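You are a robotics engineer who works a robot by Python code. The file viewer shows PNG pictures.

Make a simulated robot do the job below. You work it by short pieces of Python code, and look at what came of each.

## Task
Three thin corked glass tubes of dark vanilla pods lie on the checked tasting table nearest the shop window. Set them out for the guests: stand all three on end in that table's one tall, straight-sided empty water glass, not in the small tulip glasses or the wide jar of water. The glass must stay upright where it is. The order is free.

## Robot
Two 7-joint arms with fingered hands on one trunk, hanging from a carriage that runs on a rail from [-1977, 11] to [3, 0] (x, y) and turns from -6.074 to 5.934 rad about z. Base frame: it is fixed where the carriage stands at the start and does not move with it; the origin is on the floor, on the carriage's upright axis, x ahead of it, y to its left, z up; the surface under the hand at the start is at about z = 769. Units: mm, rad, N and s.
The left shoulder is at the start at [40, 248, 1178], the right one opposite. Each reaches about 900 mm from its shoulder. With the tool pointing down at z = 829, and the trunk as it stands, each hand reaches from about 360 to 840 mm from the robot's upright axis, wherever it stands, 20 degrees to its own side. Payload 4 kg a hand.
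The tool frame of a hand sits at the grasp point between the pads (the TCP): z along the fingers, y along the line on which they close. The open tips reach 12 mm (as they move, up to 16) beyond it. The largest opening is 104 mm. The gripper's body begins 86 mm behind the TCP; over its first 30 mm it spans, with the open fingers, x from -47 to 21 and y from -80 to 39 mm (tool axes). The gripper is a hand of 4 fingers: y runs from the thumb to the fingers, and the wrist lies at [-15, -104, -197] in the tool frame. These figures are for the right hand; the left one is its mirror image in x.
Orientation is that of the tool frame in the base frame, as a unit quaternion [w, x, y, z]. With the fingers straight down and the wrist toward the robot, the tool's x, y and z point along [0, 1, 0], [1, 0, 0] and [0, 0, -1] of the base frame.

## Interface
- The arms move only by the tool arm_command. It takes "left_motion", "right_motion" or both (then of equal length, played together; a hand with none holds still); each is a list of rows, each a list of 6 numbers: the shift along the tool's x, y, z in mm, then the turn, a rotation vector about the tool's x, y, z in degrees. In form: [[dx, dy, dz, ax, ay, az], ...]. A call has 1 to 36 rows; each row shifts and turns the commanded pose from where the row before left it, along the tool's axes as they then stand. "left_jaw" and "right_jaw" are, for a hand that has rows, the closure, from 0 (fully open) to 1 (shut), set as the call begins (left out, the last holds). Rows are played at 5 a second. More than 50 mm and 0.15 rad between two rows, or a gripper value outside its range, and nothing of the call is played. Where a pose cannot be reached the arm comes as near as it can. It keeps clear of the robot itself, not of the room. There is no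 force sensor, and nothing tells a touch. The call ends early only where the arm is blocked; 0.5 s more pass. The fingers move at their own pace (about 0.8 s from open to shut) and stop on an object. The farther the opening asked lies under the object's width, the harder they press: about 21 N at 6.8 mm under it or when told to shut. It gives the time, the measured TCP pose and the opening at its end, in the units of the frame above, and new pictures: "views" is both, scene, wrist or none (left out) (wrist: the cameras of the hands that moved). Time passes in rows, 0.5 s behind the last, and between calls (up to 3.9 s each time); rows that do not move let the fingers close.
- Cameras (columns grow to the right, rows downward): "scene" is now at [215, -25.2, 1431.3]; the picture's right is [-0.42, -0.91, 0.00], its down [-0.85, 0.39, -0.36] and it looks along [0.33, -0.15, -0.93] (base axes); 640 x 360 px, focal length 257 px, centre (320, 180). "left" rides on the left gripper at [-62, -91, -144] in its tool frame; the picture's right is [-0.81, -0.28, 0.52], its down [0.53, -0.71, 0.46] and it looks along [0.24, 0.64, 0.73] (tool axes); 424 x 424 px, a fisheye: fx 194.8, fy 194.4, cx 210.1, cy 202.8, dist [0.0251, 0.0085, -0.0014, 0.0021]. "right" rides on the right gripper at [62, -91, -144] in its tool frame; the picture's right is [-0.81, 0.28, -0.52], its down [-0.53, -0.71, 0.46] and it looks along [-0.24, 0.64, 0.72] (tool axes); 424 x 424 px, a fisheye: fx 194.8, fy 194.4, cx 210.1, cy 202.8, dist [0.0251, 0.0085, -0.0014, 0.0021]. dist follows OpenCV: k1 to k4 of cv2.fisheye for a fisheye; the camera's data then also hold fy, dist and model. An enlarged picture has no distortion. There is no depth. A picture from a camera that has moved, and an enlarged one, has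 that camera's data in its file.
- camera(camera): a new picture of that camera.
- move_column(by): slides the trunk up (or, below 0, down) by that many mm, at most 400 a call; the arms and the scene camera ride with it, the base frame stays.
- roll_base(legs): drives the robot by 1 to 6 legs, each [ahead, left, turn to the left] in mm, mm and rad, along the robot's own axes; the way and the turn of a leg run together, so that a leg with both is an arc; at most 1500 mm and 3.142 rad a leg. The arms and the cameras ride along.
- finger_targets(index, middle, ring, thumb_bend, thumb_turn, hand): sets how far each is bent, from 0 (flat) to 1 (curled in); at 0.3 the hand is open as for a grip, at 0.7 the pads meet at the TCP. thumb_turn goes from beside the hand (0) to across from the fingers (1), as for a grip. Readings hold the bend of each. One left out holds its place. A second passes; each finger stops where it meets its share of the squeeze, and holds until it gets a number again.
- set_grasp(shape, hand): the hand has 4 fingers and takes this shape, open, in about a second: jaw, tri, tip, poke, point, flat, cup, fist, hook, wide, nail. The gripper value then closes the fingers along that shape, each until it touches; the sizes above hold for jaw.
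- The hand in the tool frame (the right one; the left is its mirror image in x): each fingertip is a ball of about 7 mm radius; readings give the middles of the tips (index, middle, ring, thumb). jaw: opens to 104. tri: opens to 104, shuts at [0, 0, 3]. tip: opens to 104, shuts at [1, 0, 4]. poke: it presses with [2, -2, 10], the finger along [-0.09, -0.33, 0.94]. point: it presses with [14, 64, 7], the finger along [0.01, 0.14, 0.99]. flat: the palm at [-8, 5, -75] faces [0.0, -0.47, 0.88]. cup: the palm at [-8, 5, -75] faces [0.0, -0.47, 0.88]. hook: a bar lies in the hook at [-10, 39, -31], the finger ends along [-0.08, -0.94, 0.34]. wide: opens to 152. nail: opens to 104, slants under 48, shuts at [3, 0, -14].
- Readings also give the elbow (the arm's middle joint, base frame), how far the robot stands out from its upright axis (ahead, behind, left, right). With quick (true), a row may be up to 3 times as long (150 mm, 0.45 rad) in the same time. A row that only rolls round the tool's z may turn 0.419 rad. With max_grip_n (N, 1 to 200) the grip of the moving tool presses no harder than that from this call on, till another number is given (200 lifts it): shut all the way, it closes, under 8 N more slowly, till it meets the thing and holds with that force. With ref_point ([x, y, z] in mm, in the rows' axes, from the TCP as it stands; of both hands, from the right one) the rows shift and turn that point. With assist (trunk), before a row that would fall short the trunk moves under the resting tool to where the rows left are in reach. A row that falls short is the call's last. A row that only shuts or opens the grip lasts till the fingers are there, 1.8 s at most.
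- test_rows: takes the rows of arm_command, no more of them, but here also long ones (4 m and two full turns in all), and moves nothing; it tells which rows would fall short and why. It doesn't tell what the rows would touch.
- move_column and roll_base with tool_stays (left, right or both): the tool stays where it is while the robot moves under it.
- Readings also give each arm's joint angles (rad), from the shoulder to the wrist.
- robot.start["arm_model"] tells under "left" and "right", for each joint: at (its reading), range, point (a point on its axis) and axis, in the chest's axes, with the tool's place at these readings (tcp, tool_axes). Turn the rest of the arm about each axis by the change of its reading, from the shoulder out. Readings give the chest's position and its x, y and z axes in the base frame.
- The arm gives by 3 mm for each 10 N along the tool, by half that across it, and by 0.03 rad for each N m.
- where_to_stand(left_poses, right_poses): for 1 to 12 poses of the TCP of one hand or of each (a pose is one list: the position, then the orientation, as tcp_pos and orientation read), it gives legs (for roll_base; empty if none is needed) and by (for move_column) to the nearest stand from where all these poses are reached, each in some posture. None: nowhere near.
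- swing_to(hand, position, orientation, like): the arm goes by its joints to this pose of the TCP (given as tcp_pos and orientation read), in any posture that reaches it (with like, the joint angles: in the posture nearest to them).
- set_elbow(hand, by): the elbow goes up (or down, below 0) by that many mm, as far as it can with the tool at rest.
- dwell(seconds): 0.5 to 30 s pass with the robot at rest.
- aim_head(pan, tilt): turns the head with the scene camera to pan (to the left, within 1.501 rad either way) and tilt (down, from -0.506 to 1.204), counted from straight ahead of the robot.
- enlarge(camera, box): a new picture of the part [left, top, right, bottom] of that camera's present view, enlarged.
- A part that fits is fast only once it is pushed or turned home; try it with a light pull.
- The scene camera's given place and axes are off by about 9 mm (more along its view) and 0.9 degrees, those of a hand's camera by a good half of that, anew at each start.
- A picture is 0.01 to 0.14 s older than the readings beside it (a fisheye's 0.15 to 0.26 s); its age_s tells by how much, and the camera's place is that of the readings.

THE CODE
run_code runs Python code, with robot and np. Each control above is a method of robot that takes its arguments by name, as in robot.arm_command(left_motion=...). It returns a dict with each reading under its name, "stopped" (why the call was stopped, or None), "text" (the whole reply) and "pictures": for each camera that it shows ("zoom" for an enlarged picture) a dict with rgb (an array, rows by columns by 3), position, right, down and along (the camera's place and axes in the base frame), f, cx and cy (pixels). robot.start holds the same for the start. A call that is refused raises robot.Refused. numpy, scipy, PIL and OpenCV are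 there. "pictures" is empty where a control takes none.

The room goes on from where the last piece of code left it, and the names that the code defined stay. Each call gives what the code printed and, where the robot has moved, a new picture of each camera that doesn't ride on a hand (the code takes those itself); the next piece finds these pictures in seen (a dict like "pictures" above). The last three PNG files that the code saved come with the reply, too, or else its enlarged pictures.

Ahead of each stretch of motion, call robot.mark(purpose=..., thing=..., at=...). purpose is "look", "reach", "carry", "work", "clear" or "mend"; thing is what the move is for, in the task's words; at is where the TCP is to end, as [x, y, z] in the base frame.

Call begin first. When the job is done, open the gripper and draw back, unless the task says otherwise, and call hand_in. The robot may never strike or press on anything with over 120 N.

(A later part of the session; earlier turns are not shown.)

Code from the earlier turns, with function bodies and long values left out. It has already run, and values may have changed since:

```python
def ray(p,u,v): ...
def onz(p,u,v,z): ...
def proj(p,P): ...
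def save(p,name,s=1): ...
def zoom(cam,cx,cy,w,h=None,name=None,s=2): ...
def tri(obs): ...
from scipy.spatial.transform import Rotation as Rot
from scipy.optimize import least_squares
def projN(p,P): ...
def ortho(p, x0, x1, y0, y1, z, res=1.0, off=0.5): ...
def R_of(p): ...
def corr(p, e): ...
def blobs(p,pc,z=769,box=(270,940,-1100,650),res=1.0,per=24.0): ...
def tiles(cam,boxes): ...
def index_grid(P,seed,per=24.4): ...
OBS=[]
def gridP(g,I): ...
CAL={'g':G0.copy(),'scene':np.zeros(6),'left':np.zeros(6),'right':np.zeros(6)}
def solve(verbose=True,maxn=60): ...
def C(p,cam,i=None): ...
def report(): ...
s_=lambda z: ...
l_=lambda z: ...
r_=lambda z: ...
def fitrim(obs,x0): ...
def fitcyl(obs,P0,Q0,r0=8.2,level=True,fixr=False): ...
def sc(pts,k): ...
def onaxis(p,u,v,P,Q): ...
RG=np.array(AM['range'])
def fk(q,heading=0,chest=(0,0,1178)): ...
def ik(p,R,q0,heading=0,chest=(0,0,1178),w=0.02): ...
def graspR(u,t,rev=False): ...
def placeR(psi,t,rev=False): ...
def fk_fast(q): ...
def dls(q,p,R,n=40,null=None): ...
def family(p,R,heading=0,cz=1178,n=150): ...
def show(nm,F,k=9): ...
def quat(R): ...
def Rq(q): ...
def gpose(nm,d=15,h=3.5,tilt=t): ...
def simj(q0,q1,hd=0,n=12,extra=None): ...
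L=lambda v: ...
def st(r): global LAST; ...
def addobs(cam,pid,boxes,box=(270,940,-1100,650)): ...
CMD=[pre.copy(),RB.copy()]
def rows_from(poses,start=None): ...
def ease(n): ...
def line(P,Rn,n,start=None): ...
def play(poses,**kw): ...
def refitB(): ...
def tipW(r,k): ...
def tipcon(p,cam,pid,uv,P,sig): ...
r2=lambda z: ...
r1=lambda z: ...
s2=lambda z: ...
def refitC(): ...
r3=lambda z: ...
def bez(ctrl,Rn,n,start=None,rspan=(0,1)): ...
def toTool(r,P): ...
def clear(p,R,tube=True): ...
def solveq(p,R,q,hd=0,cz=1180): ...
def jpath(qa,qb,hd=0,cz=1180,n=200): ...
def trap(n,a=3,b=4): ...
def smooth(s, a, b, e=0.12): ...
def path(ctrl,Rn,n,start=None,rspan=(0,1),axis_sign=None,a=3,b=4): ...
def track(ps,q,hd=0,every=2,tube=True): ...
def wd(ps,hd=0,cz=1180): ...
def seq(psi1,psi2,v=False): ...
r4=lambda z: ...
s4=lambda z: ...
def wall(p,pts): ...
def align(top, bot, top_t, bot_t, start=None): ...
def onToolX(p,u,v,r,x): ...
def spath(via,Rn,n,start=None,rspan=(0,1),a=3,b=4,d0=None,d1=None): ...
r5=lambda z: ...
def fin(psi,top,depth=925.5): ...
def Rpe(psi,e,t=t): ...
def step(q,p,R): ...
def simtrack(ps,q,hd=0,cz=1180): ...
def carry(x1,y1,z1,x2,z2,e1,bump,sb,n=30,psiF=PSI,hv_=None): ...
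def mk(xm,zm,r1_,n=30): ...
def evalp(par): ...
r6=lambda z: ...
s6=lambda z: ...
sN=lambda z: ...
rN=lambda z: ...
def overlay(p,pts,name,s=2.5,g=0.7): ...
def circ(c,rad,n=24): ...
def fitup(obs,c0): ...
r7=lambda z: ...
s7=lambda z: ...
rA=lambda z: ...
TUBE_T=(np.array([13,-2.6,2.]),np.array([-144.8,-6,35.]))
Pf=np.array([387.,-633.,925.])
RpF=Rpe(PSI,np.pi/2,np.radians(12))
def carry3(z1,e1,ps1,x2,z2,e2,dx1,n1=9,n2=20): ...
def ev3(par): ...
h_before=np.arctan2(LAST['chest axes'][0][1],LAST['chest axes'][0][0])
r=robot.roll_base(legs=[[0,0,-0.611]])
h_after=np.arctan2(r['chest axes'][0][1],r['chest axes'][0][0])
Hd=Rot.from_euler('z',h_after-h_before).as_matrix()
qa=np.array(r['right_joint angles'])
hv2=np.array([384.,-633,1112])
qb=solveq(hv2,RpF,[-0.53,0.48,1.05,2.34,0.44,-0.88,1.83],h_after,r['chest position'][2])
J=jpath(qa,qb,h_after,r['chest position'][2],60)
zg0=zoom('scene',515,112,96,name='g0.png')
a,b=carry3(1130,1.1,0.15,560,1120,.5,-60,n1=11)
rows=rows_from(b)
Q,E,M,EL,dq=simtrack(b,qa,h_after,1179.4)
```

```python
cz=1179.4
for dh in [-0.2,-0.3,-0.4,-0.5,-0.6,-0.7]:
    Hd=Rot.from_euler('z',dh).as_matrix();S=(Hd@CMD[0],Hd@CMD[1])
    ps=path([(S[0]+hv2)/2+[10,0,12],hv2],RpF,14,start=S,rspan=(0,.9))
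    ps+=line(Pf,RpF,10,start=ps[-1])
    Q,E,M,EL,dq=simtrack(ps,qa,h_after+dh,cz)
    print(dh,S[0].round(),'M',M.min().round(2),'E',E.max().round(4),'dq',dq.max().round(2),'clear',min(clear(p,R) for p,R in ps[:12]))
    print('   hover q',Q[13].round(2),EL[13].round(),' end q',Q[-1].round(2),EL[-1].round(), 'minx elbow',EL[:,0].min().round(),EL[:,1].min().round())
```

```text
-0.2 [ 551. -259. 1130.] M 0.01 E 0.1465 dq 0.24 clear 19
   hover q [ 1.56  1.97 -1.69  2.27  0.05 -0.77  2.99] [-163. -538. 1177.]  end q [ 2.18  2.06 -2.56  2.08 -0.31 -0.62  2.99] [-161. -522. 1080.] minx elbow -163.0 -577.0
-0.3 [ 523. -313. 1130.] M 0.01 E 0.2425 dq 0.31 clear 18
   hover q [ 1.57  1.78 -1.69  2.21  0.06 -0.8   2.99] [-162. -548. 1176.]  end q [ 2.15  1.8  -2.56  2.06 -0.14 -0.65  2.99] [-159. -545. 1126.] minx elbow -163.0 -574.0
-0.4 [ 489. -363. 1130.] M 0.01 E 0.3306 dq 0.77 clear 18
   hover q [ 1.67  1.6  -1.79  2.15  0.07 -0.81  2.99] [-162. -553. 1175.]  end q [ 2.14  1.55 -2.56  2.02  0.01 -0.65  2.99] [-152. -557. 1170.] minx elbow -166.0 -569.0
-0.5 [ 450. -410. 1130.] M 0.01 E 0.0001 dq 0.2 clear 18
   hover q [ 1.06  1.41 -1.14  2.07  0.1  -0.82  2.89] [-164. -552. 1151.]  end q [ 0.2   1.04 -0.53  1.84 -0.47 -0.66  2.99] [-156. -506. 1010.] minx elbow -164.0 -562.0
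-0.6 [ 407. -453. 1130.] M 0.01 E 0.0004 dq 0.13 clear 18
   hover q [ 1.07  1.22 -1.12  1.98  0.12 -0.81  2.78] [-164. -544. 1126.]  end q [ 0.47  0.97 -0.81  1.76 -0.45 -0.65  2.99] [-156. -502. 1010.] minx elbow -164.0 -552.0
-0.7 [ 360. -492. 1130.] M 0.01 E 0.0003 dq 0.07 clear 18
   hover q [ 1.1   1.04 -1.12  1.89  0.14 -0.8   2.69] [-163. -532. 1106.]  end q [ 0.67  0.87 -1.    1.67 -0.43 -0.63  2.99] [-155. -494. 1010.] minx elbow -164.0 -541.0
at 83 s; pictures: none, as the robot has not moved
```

```python
for hd in [0,-0.3,-0.6]:
  for P in [hv2,Pf]:
    F=family(P,RpF,hd,cz,n=120);print('hd',hd,P)
    last=None
    for m,q,el in F:
        if q[5]<0 and (last is None or abs(el[2]-last)>18):
            print('   ',round(m,2),q.round(2),el.round());last=el[2]
```

```text
hd 0 [ 384. -633. 1112.]
    0.17 [ 0.09  0.17  1.08  2.35  0.46 -1.19  1.19] [  83. -329.  867.]
    0.17 [ 0.4   0.02  1.16  2.35  0.39 -1.32  0.87] [ 179. -282.  886.]
    0.17 [ 0.55 -0.04  1.22  2.35  0.34 -1.37  0.74] [ 218. -264.  907.]
    0.17 [ 0.71 -0.1   1.29  2.35  0.28 -1.42  0.58] [ 260. -247.  939.]
    0.01 [ 2.44  2.56 -2.05  2.35  0.41 -0.84  2.02] [-114. -449.  975.]
    0.17 [-0.79  0.62  1.12  2.35  0.39 -0.8   2.12] [-127. -459.  996.]
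    0.17 [-0.94  0.67  1.16  2.35  0.34 -0.76  2.28] [-143. -473. 1030.]
    0.12 [ 2.12  2.44 -1.95  2.35  0.3  -0.74  2.37] [-150. -479. 1050.]
    0.17 [ 1.31 -0.18  1.58  2.35  0.04 -1.52  0.03] [ 354. -220. 1096.]
    0.17 [ 1.79  2.36 -1.81  2.35  0.16 -0.69  2.73] [-163. -497. 1127.]
    0.12 [ 1.64  2.34 -1.74  2.35  0.09 -0.67  2.88] [-163. -502. 1159.]
    0.17 [ 1.61 -0.16  1.73  2.35 -0.08 -1.51 -0.25] [ 365. -227. 1187.]
    0.17 [ 1.7  -0.14  1.77  2.35 -0.12 -1.5  -0.34] [ 363. -232. 1215.]
    0.09 [ 1.17  2.32 -1.51  2.35 -0.14 -0.68 -2.91] [-143. -506. 1259.]
    0.17 [ 1.03  2.33 -1.43  2.35 -0.2  -0.7  -2.77] [-131. -504. 1288.]
    0.17 [ 2.01 -0.05  1.91  2.35 -0.25 -1.45 -0.64] [ 338. -259. 1310.]
    0.17 [ 0.81  2.36 -1.33  2.35 -0.29 -0.73 -2.55] [-107. -497. 1329.]
    0.17 [ 2.17  0.    1.97  2.35 -0.31 -1.4  -0.78] [ 315. -278. 1351.]
    0.17 [ 2.27  0.05  2.    2.35 -0.34 -1.37 -0.88] [ 296. -292. 1377.]
    0.11 [ 0.42  2.46 -1.17  2.35 -0.41 -0.83 -2.18] [ -45. -475. 1397.]
    0.17 [ 2.46  0.14  2.05  2.35 -0.4  -1.3  -1.07] [ 252. -321. 1416.]
    0.17 [ 2.61  0.22  2.08  2.35 -0.44 -1.24 -1.22] [ 211. -346. 1439.]
hd 0 [ 387. -633.  925.]
    0.24 [-0.03 -0.16  1.1   2.1   0.71 -0.7   0.74] [  43. -223.  855.]
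    0.11 [ 0.35 -0.29  1.39  2.1   0.73 -0.95  0.36] [ 154. -185.  881.]
    0.42 [-0.58  0.25  0.77  2.1   0.13 -0.4   1.89] [-111. -351.  909.]
    0.42 [-0.66  0.33  0.74  2.1  -0.05 -0.39  2.16] [-126. -374.  929.]
    0.42 [-0.73  0.41  0.72  2.1  -0.2  -0.41  2.38] [-136. -395.  947.]
    0.13 [ 0.89 -0.28  1.8   2.1   0.6  -1.25 -0.07] [ 283. -189.  971.]
    0.0 [ 2.25  2.56 -2.46  2.1  -0.48 -0.48  2.85] [-148. -442.  997.]
    0.24 [ 1.2  -0.16  2.04  2.1   0.46 -1.4  -0.33] [ 337. -222. 1048.]
    0.28 [ 1.27 -0.12  2.09  2.1   0.42 -1.44 -0.41] [ 346. -235. 1069.]
    0.15 [ 1.88  2.23 -2.42  2.1  -0.72 -0.71 -2.85] [-128. -517. 1102.]
    0.19 [ 1.77  2.16 -2.38  2.1  -0.73 -0.77 -2.75] [-116. -529. 1125.]
    0.32 [ 1.52  0.04  2.25  2.1   0.26 -1.53 -0.67] [ 362. -287. 1143.]
    0.29 [ 1.56  2.06 -2.27  2.1  -0.73 -0.86 -2.61] [ -92. -546. 1161.]
    0.25 [ 1.64  0.15  2.32  2.1   0.17 -1.56 -0.81] [ 358. -318. 1180.]
    0.42 [ 1.21  1.96 -2.05  2.1  -0.72 -0.97 -2.45] [ -57. -559. 1201.]
    0.18 [ 1.78  0.28  2.38  2.1   0.05 -1.58 -0.99] [ 344. -359. 1220.]
    0.42 [ 0.6   1.91 -1.58  2.1  -0.68 -1.11 -2.27] [  -4. -565. 1243.]
    0.42 [ 0.13  1.93 -1.22  2.1  -0.63 -1.2  -2.14] [  40. -562. 1268.]
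    0.1 [ 2.1   0.62  2.46  2.1  -0.23 -1.54 -1.4 ] [ 270. -453. 1287.]
hd -0.3 [ 384. -633. 1112.]
    0.31 [ 0.25  0.13  0.59  2.21  0.26 -1.12  1.25] [  48. -338.  877.]
    0.23 [ 0.5  -0.17  0.76  2.21  0.2  -1.2   0.87] [ 140. -268.  906.]
    0.31 [-0.05  0.63  0.46  2.21  0.28 -0.97  1.85] [ -81. -447.  925.]
    0.31 [-0.13  0.76  0.45  2.21  0.27 -0.93  2.  ] [-106. -471.  952.]
    0.31 [-0.33  1.02  0.49  2.21  0.22 -0.87  2.33] [-144. -512. 1020.]
    0.31 [-0.4   1.08  0.52  2.21  0.2  -0.85  2.42] [-151. -520. 1040.]
    0.31 [-0.65  1.23  0.67  2.21  0.15 -0.82  2.65] [-162. -537. 1093.]
    0.23 [ 2.31  1.85 -2.34  2.21  0.13 -0.81  2.75] [-164. -542. 1117.]
    0.03 [-1.13  1.35  1.05  2.21  0.1  -0.8   2.87] [-164. -546. 1146.]
    0.05 [ 1.71  1.77 -1.82  2.21  0.07 -0.8   2.95] [-163. -548. 1167.]
    0.01 [ 0.59  1.84 -0.83  2.21 -0.02 -0.79 -2.99] [-148. -548. 1245.]
    0.2 [ 0.29  1.95 -0.61  2.21 -0.07 -0.8  -2.8 ] [-132. -541. 1287.]
    0.31 [ 0.12  2.07 -0.51  2.21 -0.12 -0.81 -2.62] [-112. -531. 1325.]
    0.07 [ 2.19 -0.33  2.24  2.21 -0.21 -1.19 -0.77] [ 245. -250. 1347.]
    0.31 [-0.03  2.22 -0.46  2.21 -0.17 -0.84 -2.41] [ -82. -513. 1365.]
    0.16 [-0.16  2.4  -0.45  2.21 -0.22 -0.87 -2.17] [ -42. -486. 1403.]
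    0.1 [ 2.48 -0.04  2.47  2.21 -0.27 -1.1  -1.17] [ 172. -318. 1421.]
    0.01 [ 2.62  0.15  2.56  2.21 -0.28 -1.04 -1.42] [ 118. -364. 1443.]
hd -0.3 [ 387. -633.  925.]
    0.4 [-0.03 -0.    0.58  1.97  0.42 -0.57  1.06] [ -26. -268.  854.]
    0.1 [ 0.22 -0.3   0.85  1.97  0.56 -0.75  0.54] [  72. -205.  875.]
    0.54 [-0.27  0.48  0.32  1.97 -0.08 -0.48  2.06] [-127. -385.  898.]
    0.54 [-0.31  0.6   0.26  1.97 -0.22 -0.5   2.31] [-141. -415.  920.]
    0.52 [-0.34  0.69  0.22  1.97 -0.3  -0.52  2.49] [-149. -436.  938.]
    0.26 [-0.38  0.84  0.16  1.97 -0.42 -0.57  2.74] [-156. -468.  970.]
    0.12 [-0.4   0.93  0.12  1.97 -0.47 -0.61  2.88] [-157. -487.  992.]
    0.15 [-0.37  1.37 -0.17  1.97 -0.58 -0.82 -2.85] [-126. -553. 1105.]
    0.25 [-0.17  1.47 -0.43  1.97 -0.58 -0.87 -2.75] [-111. -562. 1131.]
    0.34 [ 0.77  1.53 -1.42  1.97 -0.57 -0.91 -2.67] [ -98. -568. 1151.]
    0.1 [ 1.62 -0.3   2.29  1.97  0.25 -1.33 -0.77] [ 290. -273. 1174.]
    0.17 [ 1.69 -0.23  2.37  1.97  0.2  -1.35 -0.86] [ 287. -293. 1196.]
    0.23 [-0.93  2.31 -0.16  1.97 -0.38 -1.24 -1.98] [  74. -538. 1284.]
hd -0.6 [ 384. -633. 1112.]
    0.47 [ 0.43  0.06  0.19  1.98  0.16 -1.02  1.31] [  11. -341.  898.]
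    0.54 [ 0.4   0.43 -0.02  1.98  0.19 -0.96  1.72] [ -66. -419.  919.]
    0.02 [ 0.59 -0.38  0.5   1.98  0.09 -1.07  0.81] [ 112. -247.  939.]
    0.54 [ 0.43  0.68 -0.18  1.98  0.19 -0.91  2.  ] [-109. -467.  958.]
    0.54 [ 0.46  0.78 -0.27  1.98  0.19 -0.89  2.13] [-125. -486.  981.]
    0.54 [ 0.51  0.88 -0.36  1.98  0.18 -0.87  2.25] [-137. -501. 1005.]
    0.54 [ 0.55  0.95 -0.44  1.98  0.17 -0.86  2.34] [-145. -511. 1023.]
    0.54 [ 0.61  1.01 -0.53  1.98  0.17 -0.85  2.42] [-151. -520. 1042.]
    0.45 [ 0.74  1.1  -0.7   1.98  0.15 -0.84  2.56] [-159. -531. 1072.]
    0.23 [ 1.06  1.2  -1.1   1.98  0.12 -0.81  2.77] [-164. -543. 1122.]
    0.14 [ 1.26  1.23 -1.33  1.98  0.11 -0.81  2.86] [-164. -546. 1145.]
    0.06 [ 1.45  1.24 -1.54  1.98  0.1  -0.8   2.94] [-163. -548. 1163.]
    0.03 [ 2.14  1.13 -2.36  1.98  0.03 -0.78 -2.97] [-147. -544. 1248.]
    0.12 [-0.9   2.07  0.66  1.98  0.01 -0.78 -2.88] [-140. -540. 1267.]
    0.22 [-0.81  2.13  0.54  1.98 -0.01 -0.78 -2.78] [-132. -534. 1287.]
    0.19 [-0.65  2.37  0.26  1.98 -0.07 -0.79 -2.44] [ -93. -504. 1351.]
hd -0.6 [ 387. -633.  925.]
    0.44 [ 0.15  0.04  0.18  1.75  0.26 -0.52  1.21] [ -52. -288.  864.]
    0.11 [ 0.27 -0.29  0.47  1.75  0.44 -0.63  0.64] [  29. -223.  883.]
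    0.76 [ 0.16  0.52 -0.2   1.75 -0.16 -0.49  2.15] [-133. -398.  903.]
    0.59 [ 0.2   0.65 -0.33  1.75 -0.27 -0.52  2.41] [-147. -430.  927.]
    0.39 [ 0.26  0.76 -0.46  1.75 -0.35 -0.56  2.61] [-154. -455.  951.]
    0.26 [ 0.32  0.83 -0.56  1.75 -0.39 -0.58  2.75] [-157. -472.  969.]
    0.06 [ 0.44  0.94 -0.76  1.75 -0.44 -0.63  2.94] [-157. -495. 1000.]
    0.05 [ 0.94  1.08 -1.41  1.75 -0.48 -0.76 -2.96] [-138. -536. 1078.]
    0.19 [ 1.2   1.08 -1.73  1.75 -0.48 -0.81 -2.82] [-124. -545. 1109.]
    0.28 [ 1.36  1.06 -1.94  1.75 -0.47 -0.84 -2.72] [-112. -550. 1130.]
    0.39 [ 1.55  1.01 -2.18  1.75 -0.46 -0.89 -2.61] [ -95. -552. 1157.]
    0.18 [ 1.69  0.94 -2.38  1.75 -0.44 -0.93 -2.49] [ -74. -552. 1183.]
    0.03 [ 1.79  0.86 -2.53  1.75 -0.41 -0.97 -2.39] [ -55. -548. 1204.]
    0.0 [ 1.81 -0.39  2.56  1.75  0.13 -1.16 -1.06] [ 205. -309. 1227.]
at 83 s; pictures: none, as the robot has not moved
```

```python
h_before=h_after
r=robot.roll_base(legs=[[0,0,-0.6]]);st(r)
h_after=np.arctan2(r['chest axes'][0][1],r['chest axes'][0][0]);print(h_before,h_after)
Hd=Rot.from_euler('z',h_after-h_before).as_matrix()
CMD[:]=[Hd@CMD[0],Hd@CMD[1]];print(CMD[0],np.array(r['right_tcp_pos'])-CMD[0])
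qa=np.array(r['right_joint angles']);cz=r['chest position'][2]
qb=solveq(hv2,RpF,[0.42,0.6,-0.12,1.98,0.19,-0.92,1.9],h_after,cz)
J=jpath(qa,qb,h_after,cz,40)
print(qb.round(2),fk(qb,h_after,(0,0,cz))[2][3].round(),[clear(p,R) for p,R in J][::4],clear(*J[-1]))
print(np.array([np.r_[p,p+R@TUBE_T[1]] for p,R in J])[::4].round())
```

```text
stopped None | t 85.0 | tcp [398.7, -461.7, 1128.4] [-0.053, 0.886, 0.106, 0.449] w 13.8
  q [1.356, 0.998, -1.178, 2.176, 0.653, -1.26, 2.253] elbow [-93.5, -551.0, 1147.3] chest [0.6, -0.5, 1179.4] base [1.2, -1.9, -0.61]
  tips [[9.5, 13.0, 3.3], [-8.3, 12.3, 3.6], [-26.4, -0.6, -34.8], [0.3, -15.0, 3.1]] bend [0.66, 0.66, 0.83, 0.64, 1.0]
0.007799841821774098 -0.6108570345765437
[ 398.41083412 -460.88123439 1130.        ] [ 0.28916588 -0.81876561 -1.6       ]
[ 0.42  0.58 -0.14  1.97  0.19 -0.92  1.9 ] [ -95. -450.  943.] [127, 124, 125, 129, 135, 137, 122, 101, 72, 37] 16
[[ 400. -461. 1128.  343. -469.  990.]
 [ 414. -456. 1140.  365. -465.  999.]
 [ 425. -455. 1150.  385. -465. 1007.]
 [ 433. -460. 1160.  402. -469. 1014.]
 [ 438. -471. 1167.  415. -478. 1020.]
 [ 440. -487. 1170.  425. -492. 1022.]
 [ 437. -510. 1169.  429. -512. 1020.]
 [ 431. -538. 1163.  428. -537. 1014.]
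 [ 419. -570. 1150.  420. -567. 1001.]
 [ 401. -605. 1131.  405. -601.  982.]]
at 85 s; pictures: scene
```

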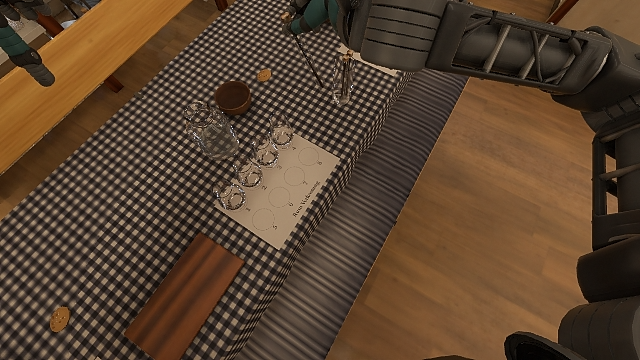

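```python
s9=robot.camera(camera='scene')['pictures']['scene']
zg9=zoom('scene',345,76,112,name='g9.png')
zt9=zoom('scene',305,50,160,name='t9.png')
w9=robot.camera(camera='right')['pictures']['right'];save(w9,'h9.png',2)
r9_=LAST
print(CAL, [ (k if not isinstance(k,dict) else k.keys()) for k in (OBS.keys() if isinstance(OBS,dict) else [])])
```

```text
{'g': array([576.0480718 , -98.92806482, 765.86159586,  -0.03537193,  24.4105298 ,  24.41415717]), 'scene': array([ 0.60725768,  0.52728905, 10.89238717, -0.0060769 , -0.00268473,  0.01386845]), 'left': array([-2.6887348 ,  1.44857285,  5.15983412,  0.00195717,  0.00474266,  0.00298124]), 'right': array([ 1.72033009,  2.70894786, -9.05236541, -0.0004693 , -0.00018166,  0.0097523 ]), 'left0': array([-0.10752686,  0.05794321,  0.11608796,  0.00031315,  0.00075883,  0.000477  ]), 'right0': array([-0.10096461, -0.29441234, -0.3408495 , -0.0008701 , -0.00168061,  0.00004066]), 'scene0': array([-0.83842678,  0.8743228 , -0.74096937,  0.00027977,  0.00085215, -0.00067062]), 'right1': array([ 0.37173451, -0.67780247, -1.45561719, -0.00530262, -0.0042566 , -0.00142612]), 'scene2': array([-0.22113286, -0.2337338 , -1.2101217 , -0.00095722,  0.0004971 , -0.0012112 ]), 'right2': array([-0.48974927,  0.11174264,  0.8888006 ,  0.00197022, -0.0024815 ,  0.00243209]), 'right3': array([-1.12777083, -0.01975714,  0.78630513,  0.00107716, -0.00342414,  0.00203242]), 'right4': array([ 0.15707762, -0.71660639, -0.04122674, -0.00194827, -0.00476695, -0.00268493]), 'scene4': array([ 0.52562596, -0.76755785, -0.15264989, -0.00045287, -0.00007283, -0.00010172]), 'right5': array([-0.23574148,  1.02578678, -0.52852208,  0.00596535,  0.00202387, -0.00015719]), 'right6': array([-1.56283945,  0.63441259, -0.30456901,  0.00077545,  0.00491271,  0.00218368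]), 'scene6': array([ 0.54024334, -0.60189536,  0.01195831,  0.00012224, -0.00045861,  0.00004098]), 'right7': array([ 0.34254203, -0.18540826,  1.75966718,  0.00101116,  0.00197886,  0.00189102]), 'scene7': array([ 0.00244992,  0.73644322,  2.15299496,  0.00070797, -0.00095039,  0.00262742])} []
at 85 s; pictures: g9.png, t9.png, h9.png
```

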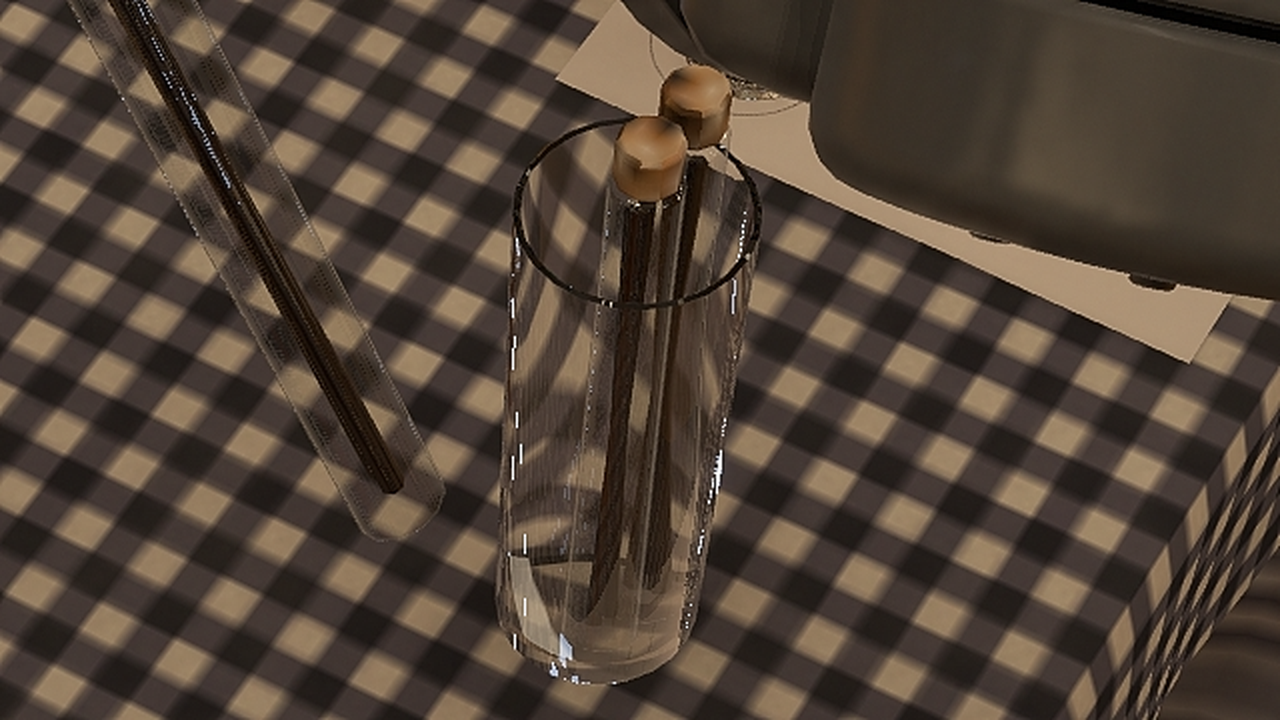

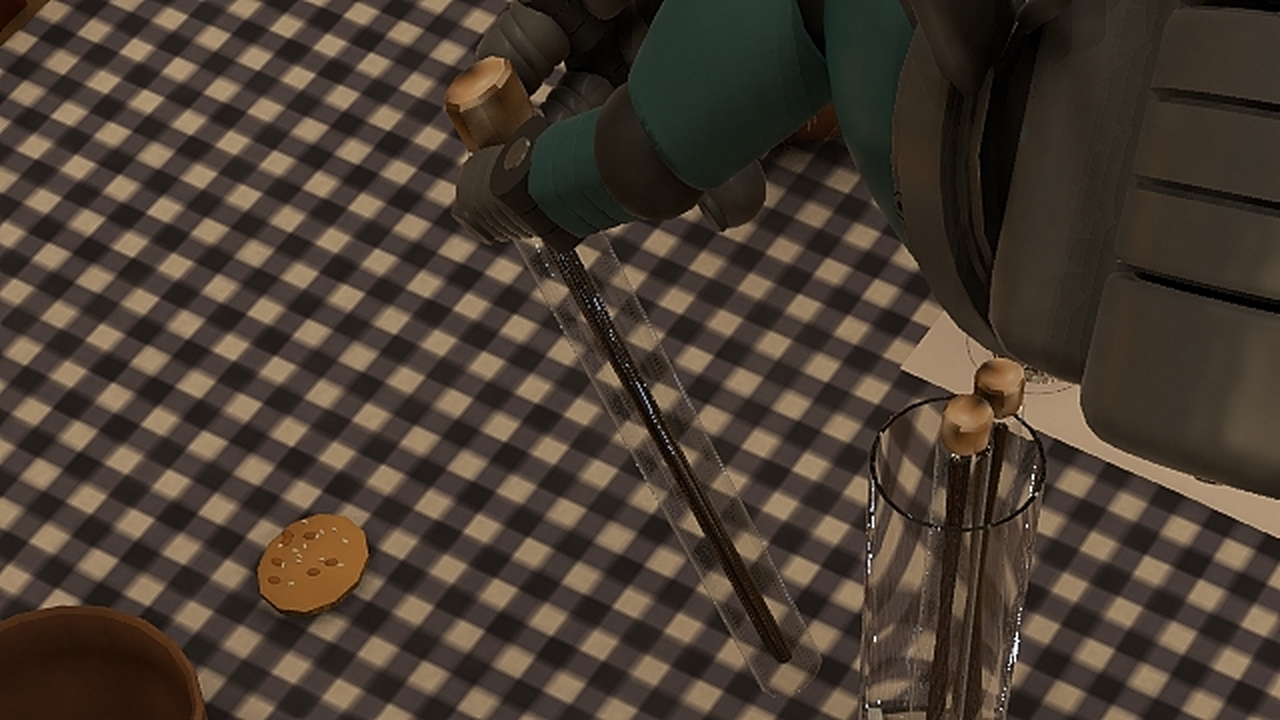

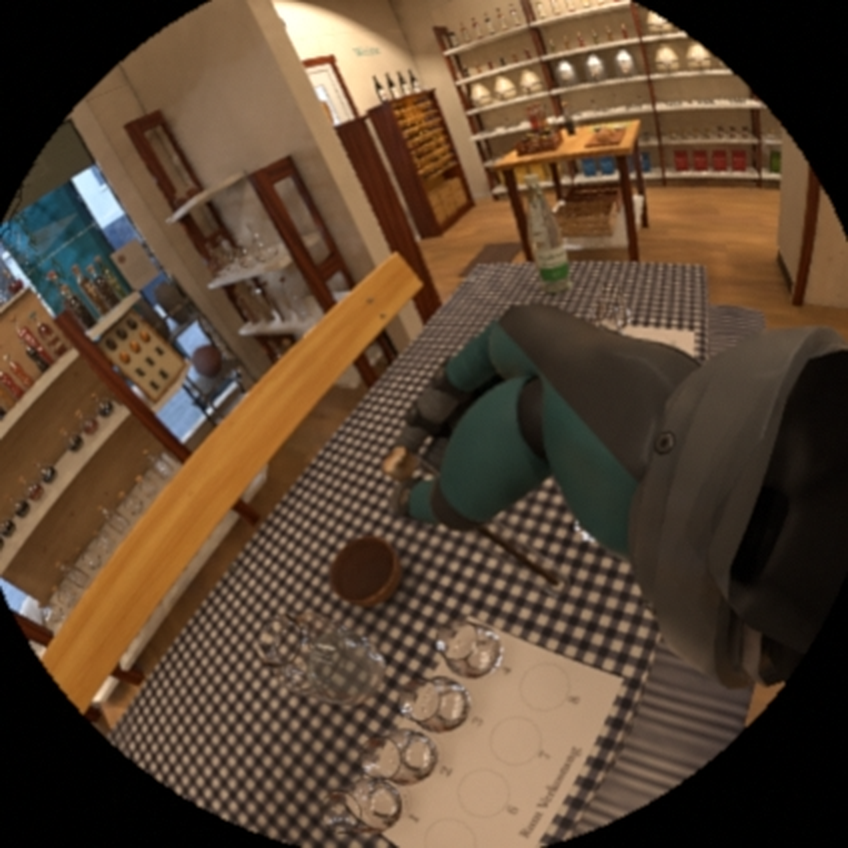

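```python
TS9=addobs('scene','scene9',[[160,0,320,90],[80,130,240,220],[20,220,180,310],[280,60,400,128],[180,60,340,150]])
solve(False);print(CAL['scene9'].round(4),CAL['scene'].round(4))
zh9=zoom('right',255,275,76,name='zh9.png',s=2.5)
zh9b=zoom('right',205,238,50,name='zh9b.png',s=2.5)
```

```text
[(202, [-2.6, -2.9]), (129, [-0.1, -3.0]), (95, [1.8, -4.0]), (70, [-2.6, -1.6]), (127, [-2.8, -1.6])]
[-0.5067 -0.3235 -1.2285 -0.0006 -0.0007 -0.0044] [ 0.5086  0.4514 10.337  -0.0062 -0.0029  0.013 ]
at 85 s; pictures: zh9.png, zh9b.png
```

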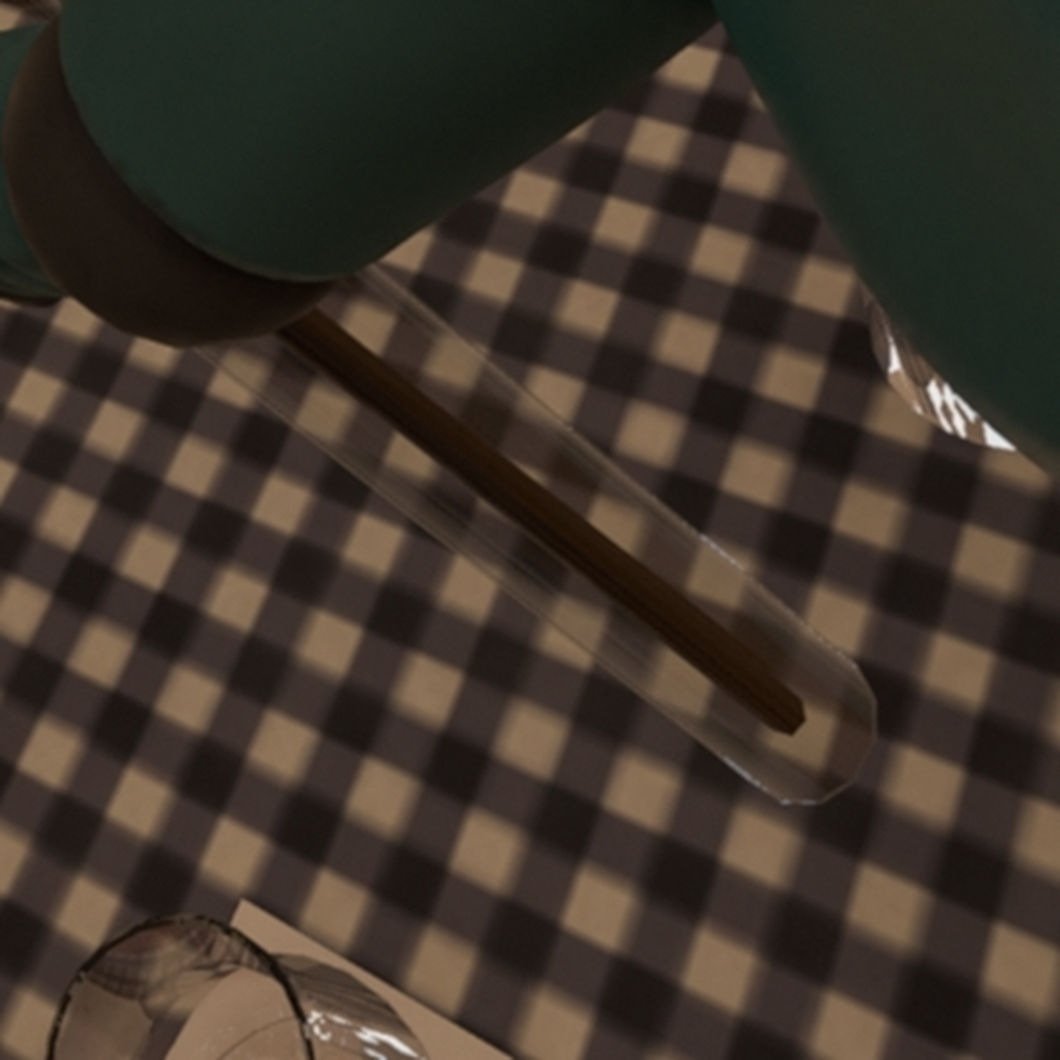

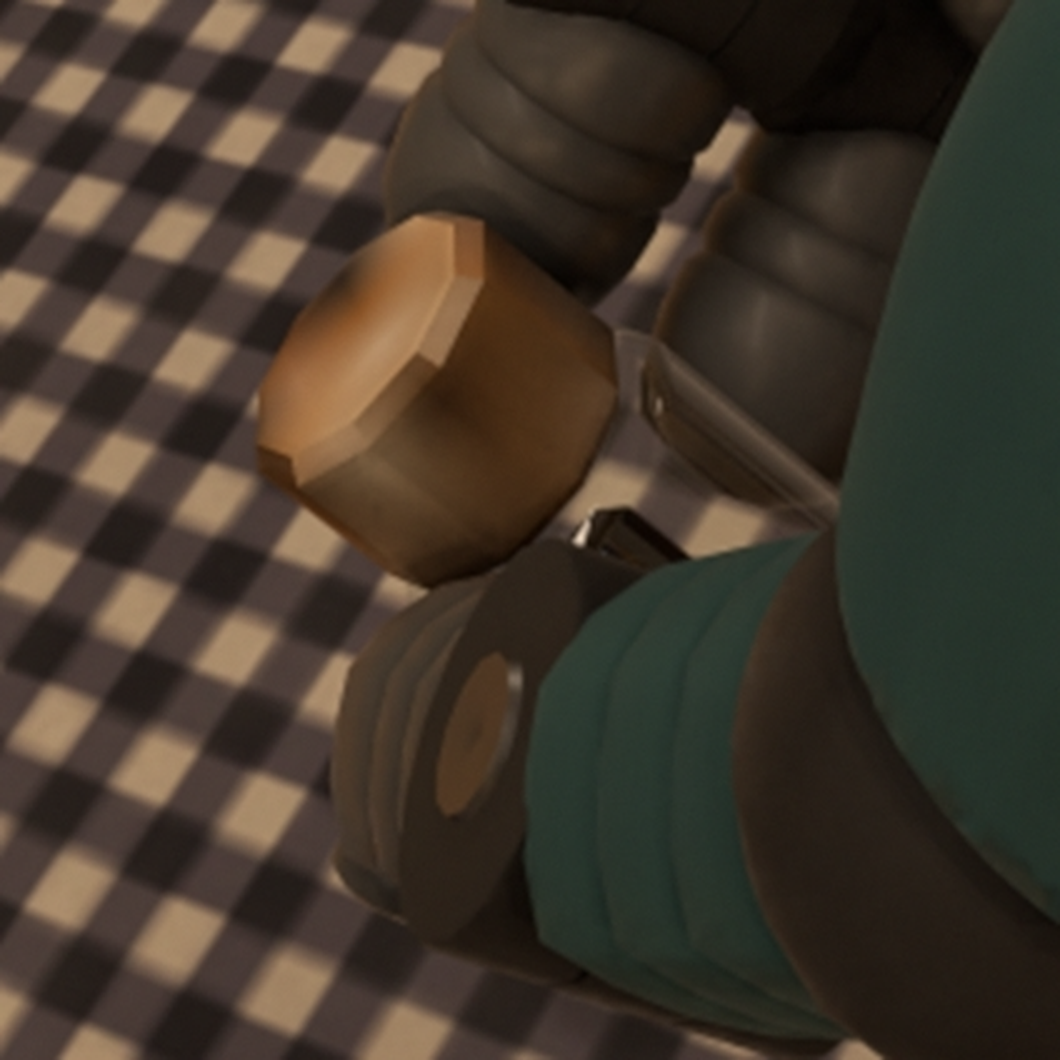

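```python
T9=addobs('right','right9',[[100,250,200,350],[170,260,250,340],[250,280,330,360],[180,170,240,230],[120,330,200,410]])
solve(False);print(CAL['right9'].round(4),CAL['right'].round(4))
r=r9_;Rm_=Rq(r['right_orientation']);pm_=np.array(r['right_tcp_pos'])
oS=(C(zt9,'scene','scene9'),sc([(520,252),(765,690),(608,238),(820,655)],2))
oR=(C(zh9,'right','right9'),sc([(198,350),(475,567),(757,787),(380,264),(570,425),(855,665)],2.5))
oR2=(C(zh9b,'right','right9'),sc([(660,342),(835,490)],2.5))
P,Q,rad,f=fitcyl([oS,oR,oR2],pm_+Rm_@TUBE_T[0],pm_+Rm_@TUBE_T[1],8.6,level=False,fixr=False)
print(rad,f.round(2))
top=onaxis(oR2[0],358/2.5,335/2.5,P,Q);top2=onaxis(oS[0],480/2,82/2,P,Q)
bot=onaxis(oR[0],812/2.5,732/2.5,P,Q);bot2=onaxis(oS[0],792/2,668/2,P,Q)
print([toTool(r,X).round(1) for X in (top,top2,bot,bot2)],np.linalg.norm(top-bot))
# glass
g9=C(zg9,'scene','scene9');g0=C(zg0,'scene')
rim9=(g9,sc([(516,215),(530,166),(570,132),(610,121),(740,167),(759,212),(748,256),(705,293),(645,306),(580,293),(535,260)],2))
rim0=(g0,sc([(592,225),(610,165),(660,135),(710,127),(770,136),(905,245),(915,290),(895,345),(850,376),(790,383),(720,370),(645,323),(605,275)],2))
print('rim9',fitrim([rim9],[372,-632,905.7,28]),'both',fitrim([rim9,rim0],[372,-632,905.7,28]))
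for nm,(p,u,v) in {'T2 s9':(g9,651,143),'T1 s9':(g9,696,91),'T2 s0':(g0,866,183),'T1 s0':(g0,958,155)}.items():print(nm,onz(p,u/2,v/2,938).round(1))
for nm,rr in (('9',rim9),('0',rim0)):
    X=np.array([onz(rr[0],u,v,905.7)[:2] for u,v in rr[1]]);s=least_squares(lambda x:np.linalg.norm(X-x[:2],axis=1)-x[2],[372,-632,28]);print(nm,s.x.round(1),np.abs(s.fun).max().round(2))
```

```text
[(111, [-4.4, -9.5]), (48, [-6.3, -6.7]), (24, [-6.2, -6.1]), (58, [-9.7, -11.0]), (107, [0.1, -8.1])]
[-3.5847  2.2533  1.0684 -0.0028 -0.009  -0.0061] [ 1.5144  2.6562 -9.5842 -0.001  -0.0008  0.0093]
8.108290964920977 [ 0.45 -0.01  0.52  0.01 -0.26 -0.13 -0.05  0.04 -0.1  -0.22 -0.1  -0.15]
[array([ 18.8, -11.5,  -4.9]), array([ 15.2, -11.6,  -4.2]), array([-124.3,  -16. ,   22.7]), array([-135.4,  -16.4,   24.8])] 145.81595492384486
rim9 (array([ 162.2455052 , -147.00626475, 1425.19747745,    0.00070525]), np.float64(9.853917592099405e-06)) both (array([ 368.41228104, -628.51421898,  910.19042357,   27.88840219]), np.float64(1.4811623886642522))
T2 s9 [ 364.7 -621.7  938. ]
T1 s9 [ 363.1 -640.   938. ]
T2 s0 [ 362.7 -622.7  938. ]
T1 s0 [ 360.6 -640.9  938. ]
9 [ 371.2 -633.3   28.2] 0.4
0 [ 368.9 -633.3   28. ] 0.29
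at 85 s; pictures: 391_zoom.png, 392_zoom.png, 393_zoom.png
```

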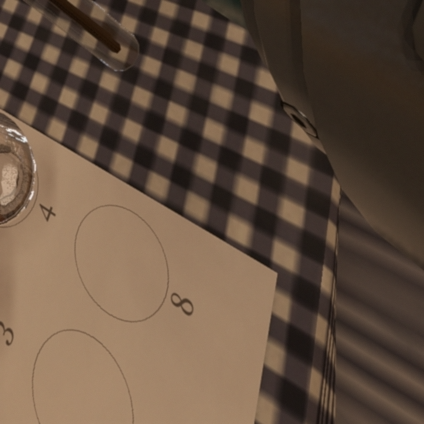

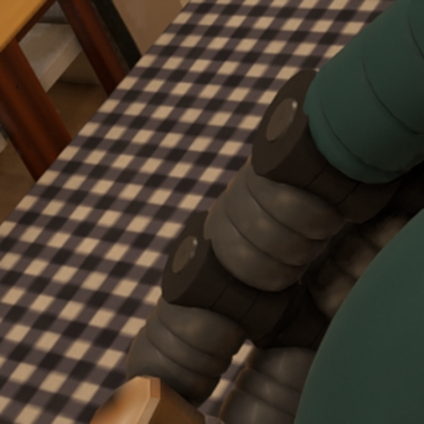

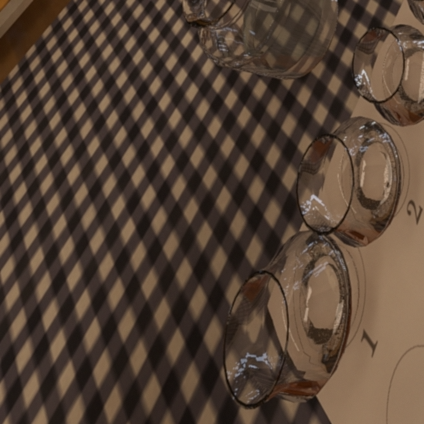

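```python
r=robot.swing_to(hand='right',position=L(hv2),orientation=L(quat(RpF)),like=L(qb));st(r)
CMD[:]=[hv2.copy(),RpF.copy()]
print('meas-cmd',np.array(r['right_tcp_pos'])-CMD[0],np.degrees(Rot.from_matrix(Rq(r['right_orientation'])@CMD[1].T).as_rotvec()).round(2))
w8=robot.camera(camera='right')['pictures']['right'];save(w8,'h.png',2)
```

```text
stopped None | t 86.7 | tcp [384.0, -633.6, 1111.8] [0.0, 0.777, -0.002, 0.63] w 13.8
  q [0.864, 1.127, -0.862, 1.967, 0.141, -0.826, 2.639] elbow [-163.6, -537.0, 1091.2] chest [-0.4, -0.5, 1179.7] base [1.2, -1.9, -0.61]
  tips [[9.5, 13.0, 3.3], [-8.3, 12.3, 3.6], [-26.4, -0.6, -34.8], [0.3, -15.0, 3.1]] bend [0.66, 0.66, 0.83, 0.64, 1.0]
meas-cmd [ 0.  -0.6 -0.2] [ 0.14 -0.07 -0.18]
at 87 s; pictures: scene, h.png
```

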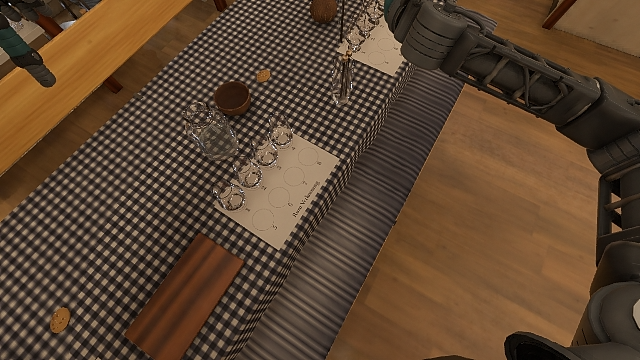

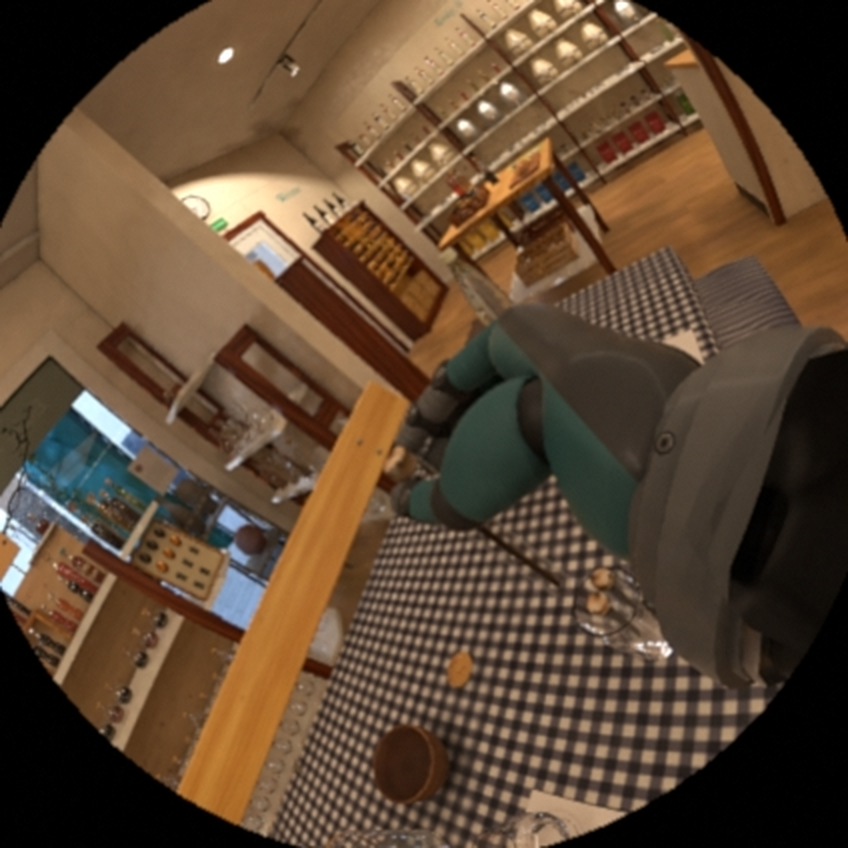

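```python
r10=LAST
TS10=addobs('scene','scene10',[[160,0,320,90],[80,130,240,220],[20,220,180,310],[280,60,400,128],[180,60,340,150]])
T10=addobs('right','right10',[[200,270,280,350],[180,330,260,410],[260,330,330,400],[230,250,300,320]])
solve(False);print(CAL['scene10'].round(4),CAL['right10'].round(4))
zs10=zoom('scene',345,45,112,name='zs10.png')
zh10=zoom('right',296,298,64,name='zh10.png',s=2.5)
zh10b=zoom('right',255,275,76,name='zh10b.png',s=2.5)
```

```text
[(240, [1.0, 1.2]), (127, [1.1, 0.9]), (97, [2.0, -0.1]), (74, [0.7, 1.0]), (133, [0.5, 1.4])]
[(122, [5.5, 3.8]), (113, [7.8, 4.7]), (68, [5.5, 4.0]), (54, [4.5, 4.1])]
[ 0.2452 -0.293  -0.8659 -0.0002  0.0012 -0.0006] [ 0.7024 -1.0083 -1.5714  0.0033  0.0018 -0.008 ]
at 87 s; pictures: zs10.png, zh10.png, zh10b.png
```

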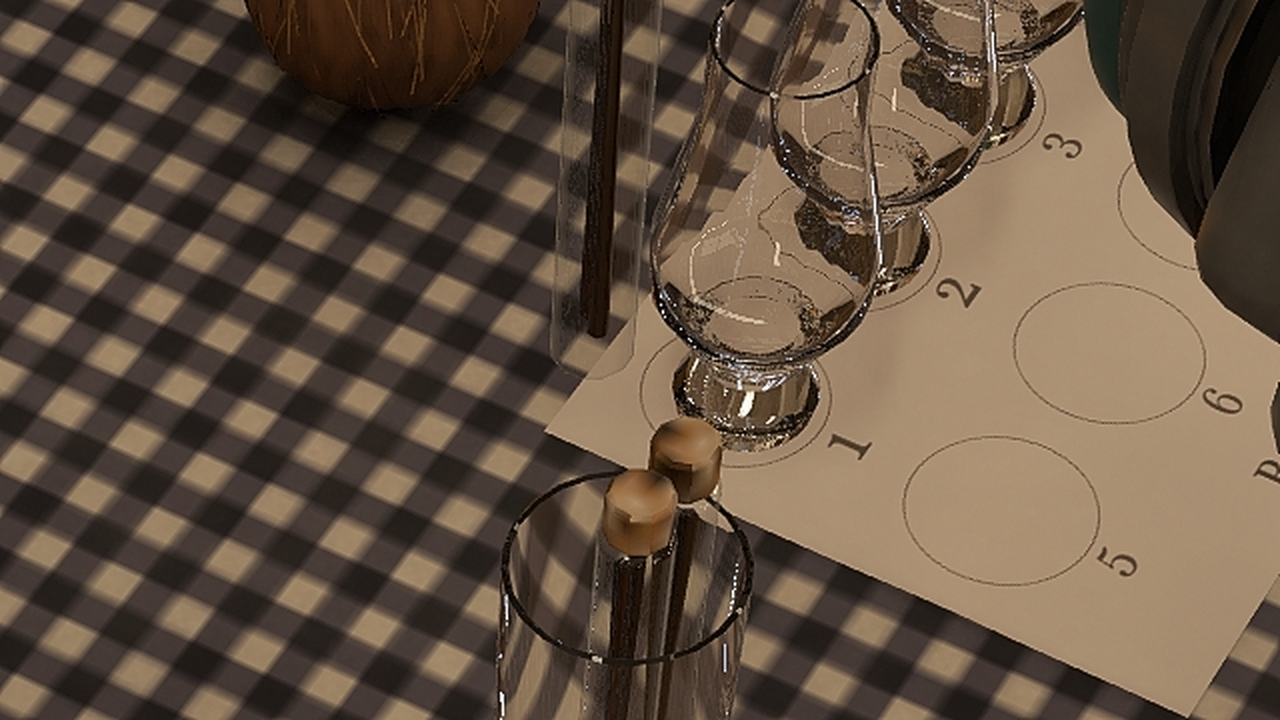

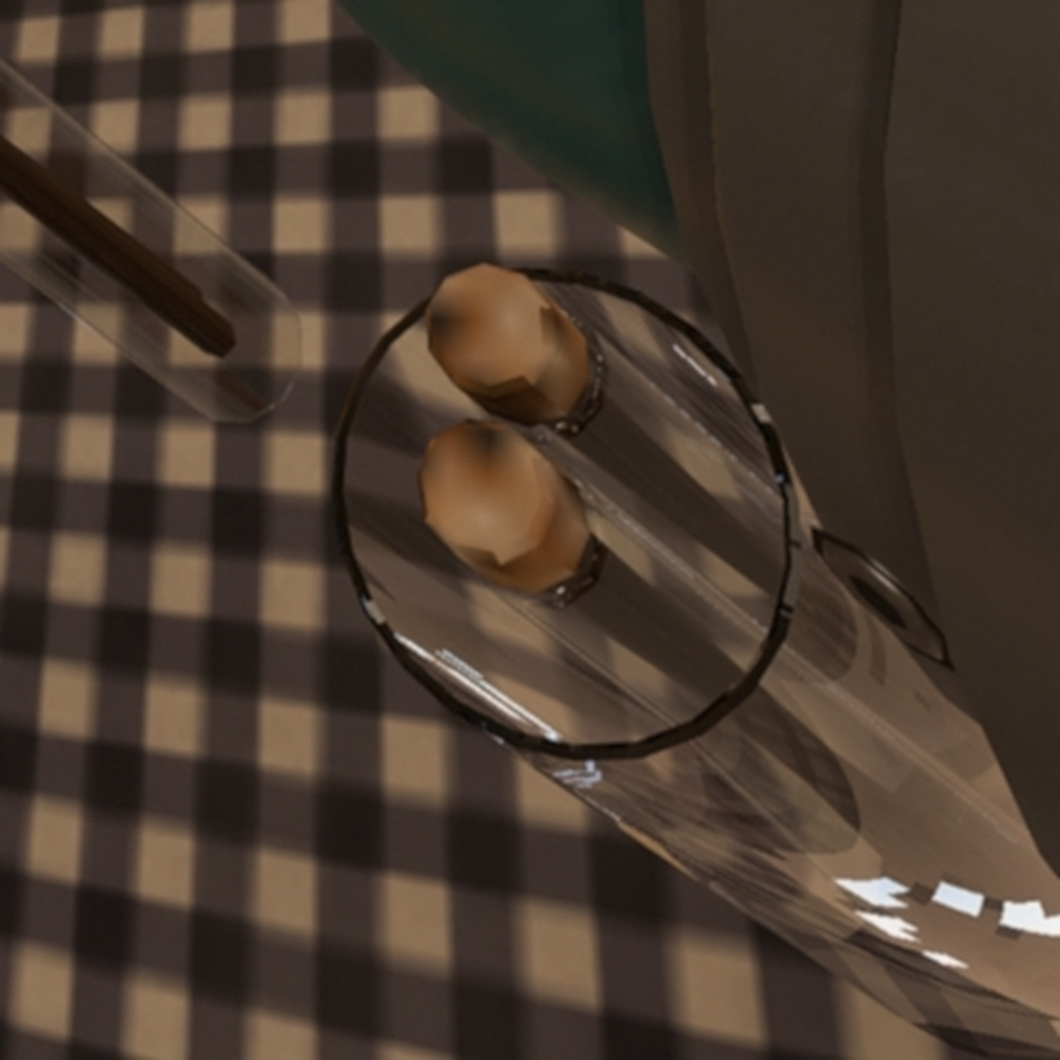

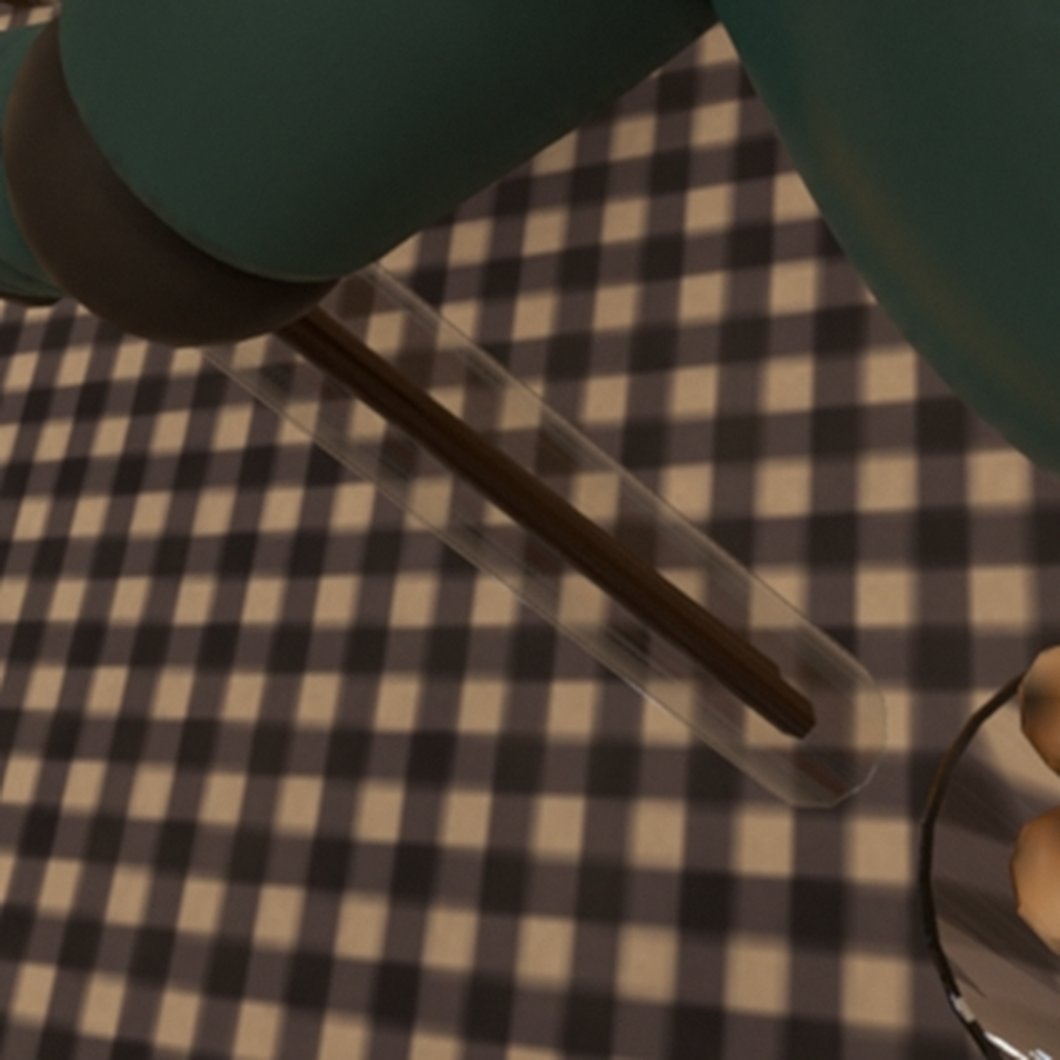

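```python
r=r10
S=C(zs10,'scene','scene10');Hh_=C(zh10,'right','right10');Hb_=C(zh10b,'right','right10')
rimS=(S,sc([(505,570),(516,524),(550,490),(600,474),(712,503),(738,533),(749,572),(738,615),(700,647),(630,663),(570,650),(522,614)],2))
rimH=(Hh_,sc([(338,490),(352,405),(390,340),(420,312),(540,274),(620,290),(700,342),(760,415),(793,510),(786,610),(750,682),(690,732),(620,751),(550,746),(480,720),(410,660),(365,595)],2.5))
print('both',fitrim([rimS,rimH],[372,-632,905.7,28]))
for nm,rr in (('S',rimS),('H',rimH)):
    X=np.array([onz(rr[0],u,v,905.7)[:2] for u,v in rr[1]]);s=least_squares(lambda x:np.linalg.norm(X-x[:2],axis=1)-x[2],[372,-632,28]);print(nm,s.x.round(1),np.abs(s.fun).max().round(2))
for nm,(p,u,v,k) in {'T2 S':(S,642,496,2),'T1 S':(S,687,444,2),'T2 H':(Hh_,484,492,2.5),'T1 H':(Hh_,490,330,2.5)}.items():print(nm,onz(p,u/k,v/k,938).round(1))
oS=(S,sc([(570,5),(551,345),(659,5),(634,350)],2))
oH=(Hb_,sc([(207,355),(480,566),(650,698),(760,783),(380,263),(550,410),(700,532),(862,668)],2.5))
Rm_=Rq(r['right_orientation']);pm_=np.array(r['right_tcp_pos'])
oT=(C(zh9b,'right'),None)
zh10c=zoom('right',205,238,50,name='zh10c.png',s=2.5)
P,Q,rad,f=fitcyl([oS,oH],pm_+Rm_@TUBE_T[0],pm_+Rm_@TUBE_T[1],8.6,level=False,fixr=False)
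print(P.round(1),Q.round(1),rad,f.round(2))
bH=onaxis(Hb_,822/2.5,737/2.5,P,Q);bS=onaxis(S,592/2,353/2,P,Q);print(bH.round(1),bS.round(1))
```

```text
both (array([ 372.18313163, -632.6380419 ,  905.79023419,   28.0938495 ]), np.float64(1.0297824074942064))
S [ 371.8 -632.7   28.1] 0.55
H [ 372.6 -632.7   28.1] 0.2
T2 S [ 365.1 -621.7  938. ]
T1 S [ 363.5 -639.7  938. ]
T2 H [ 366.5 -622.1  938. ]
T1 H [ 364.5 -640.5  938. ]
[ 387.9 -633.3 1124.1] [ 382.4 -627.4  962.9] 8.556780050134476 [-0.22  0.18 -0.23  0.18  0.09  0.   -0.   -0.04  0.21 -0.19  0.05 -0.02]
[ 382.4 -627.5  963.7] [ 382.4 -627.4  962.7]
at 87 s; pictures: zh10c.png
```

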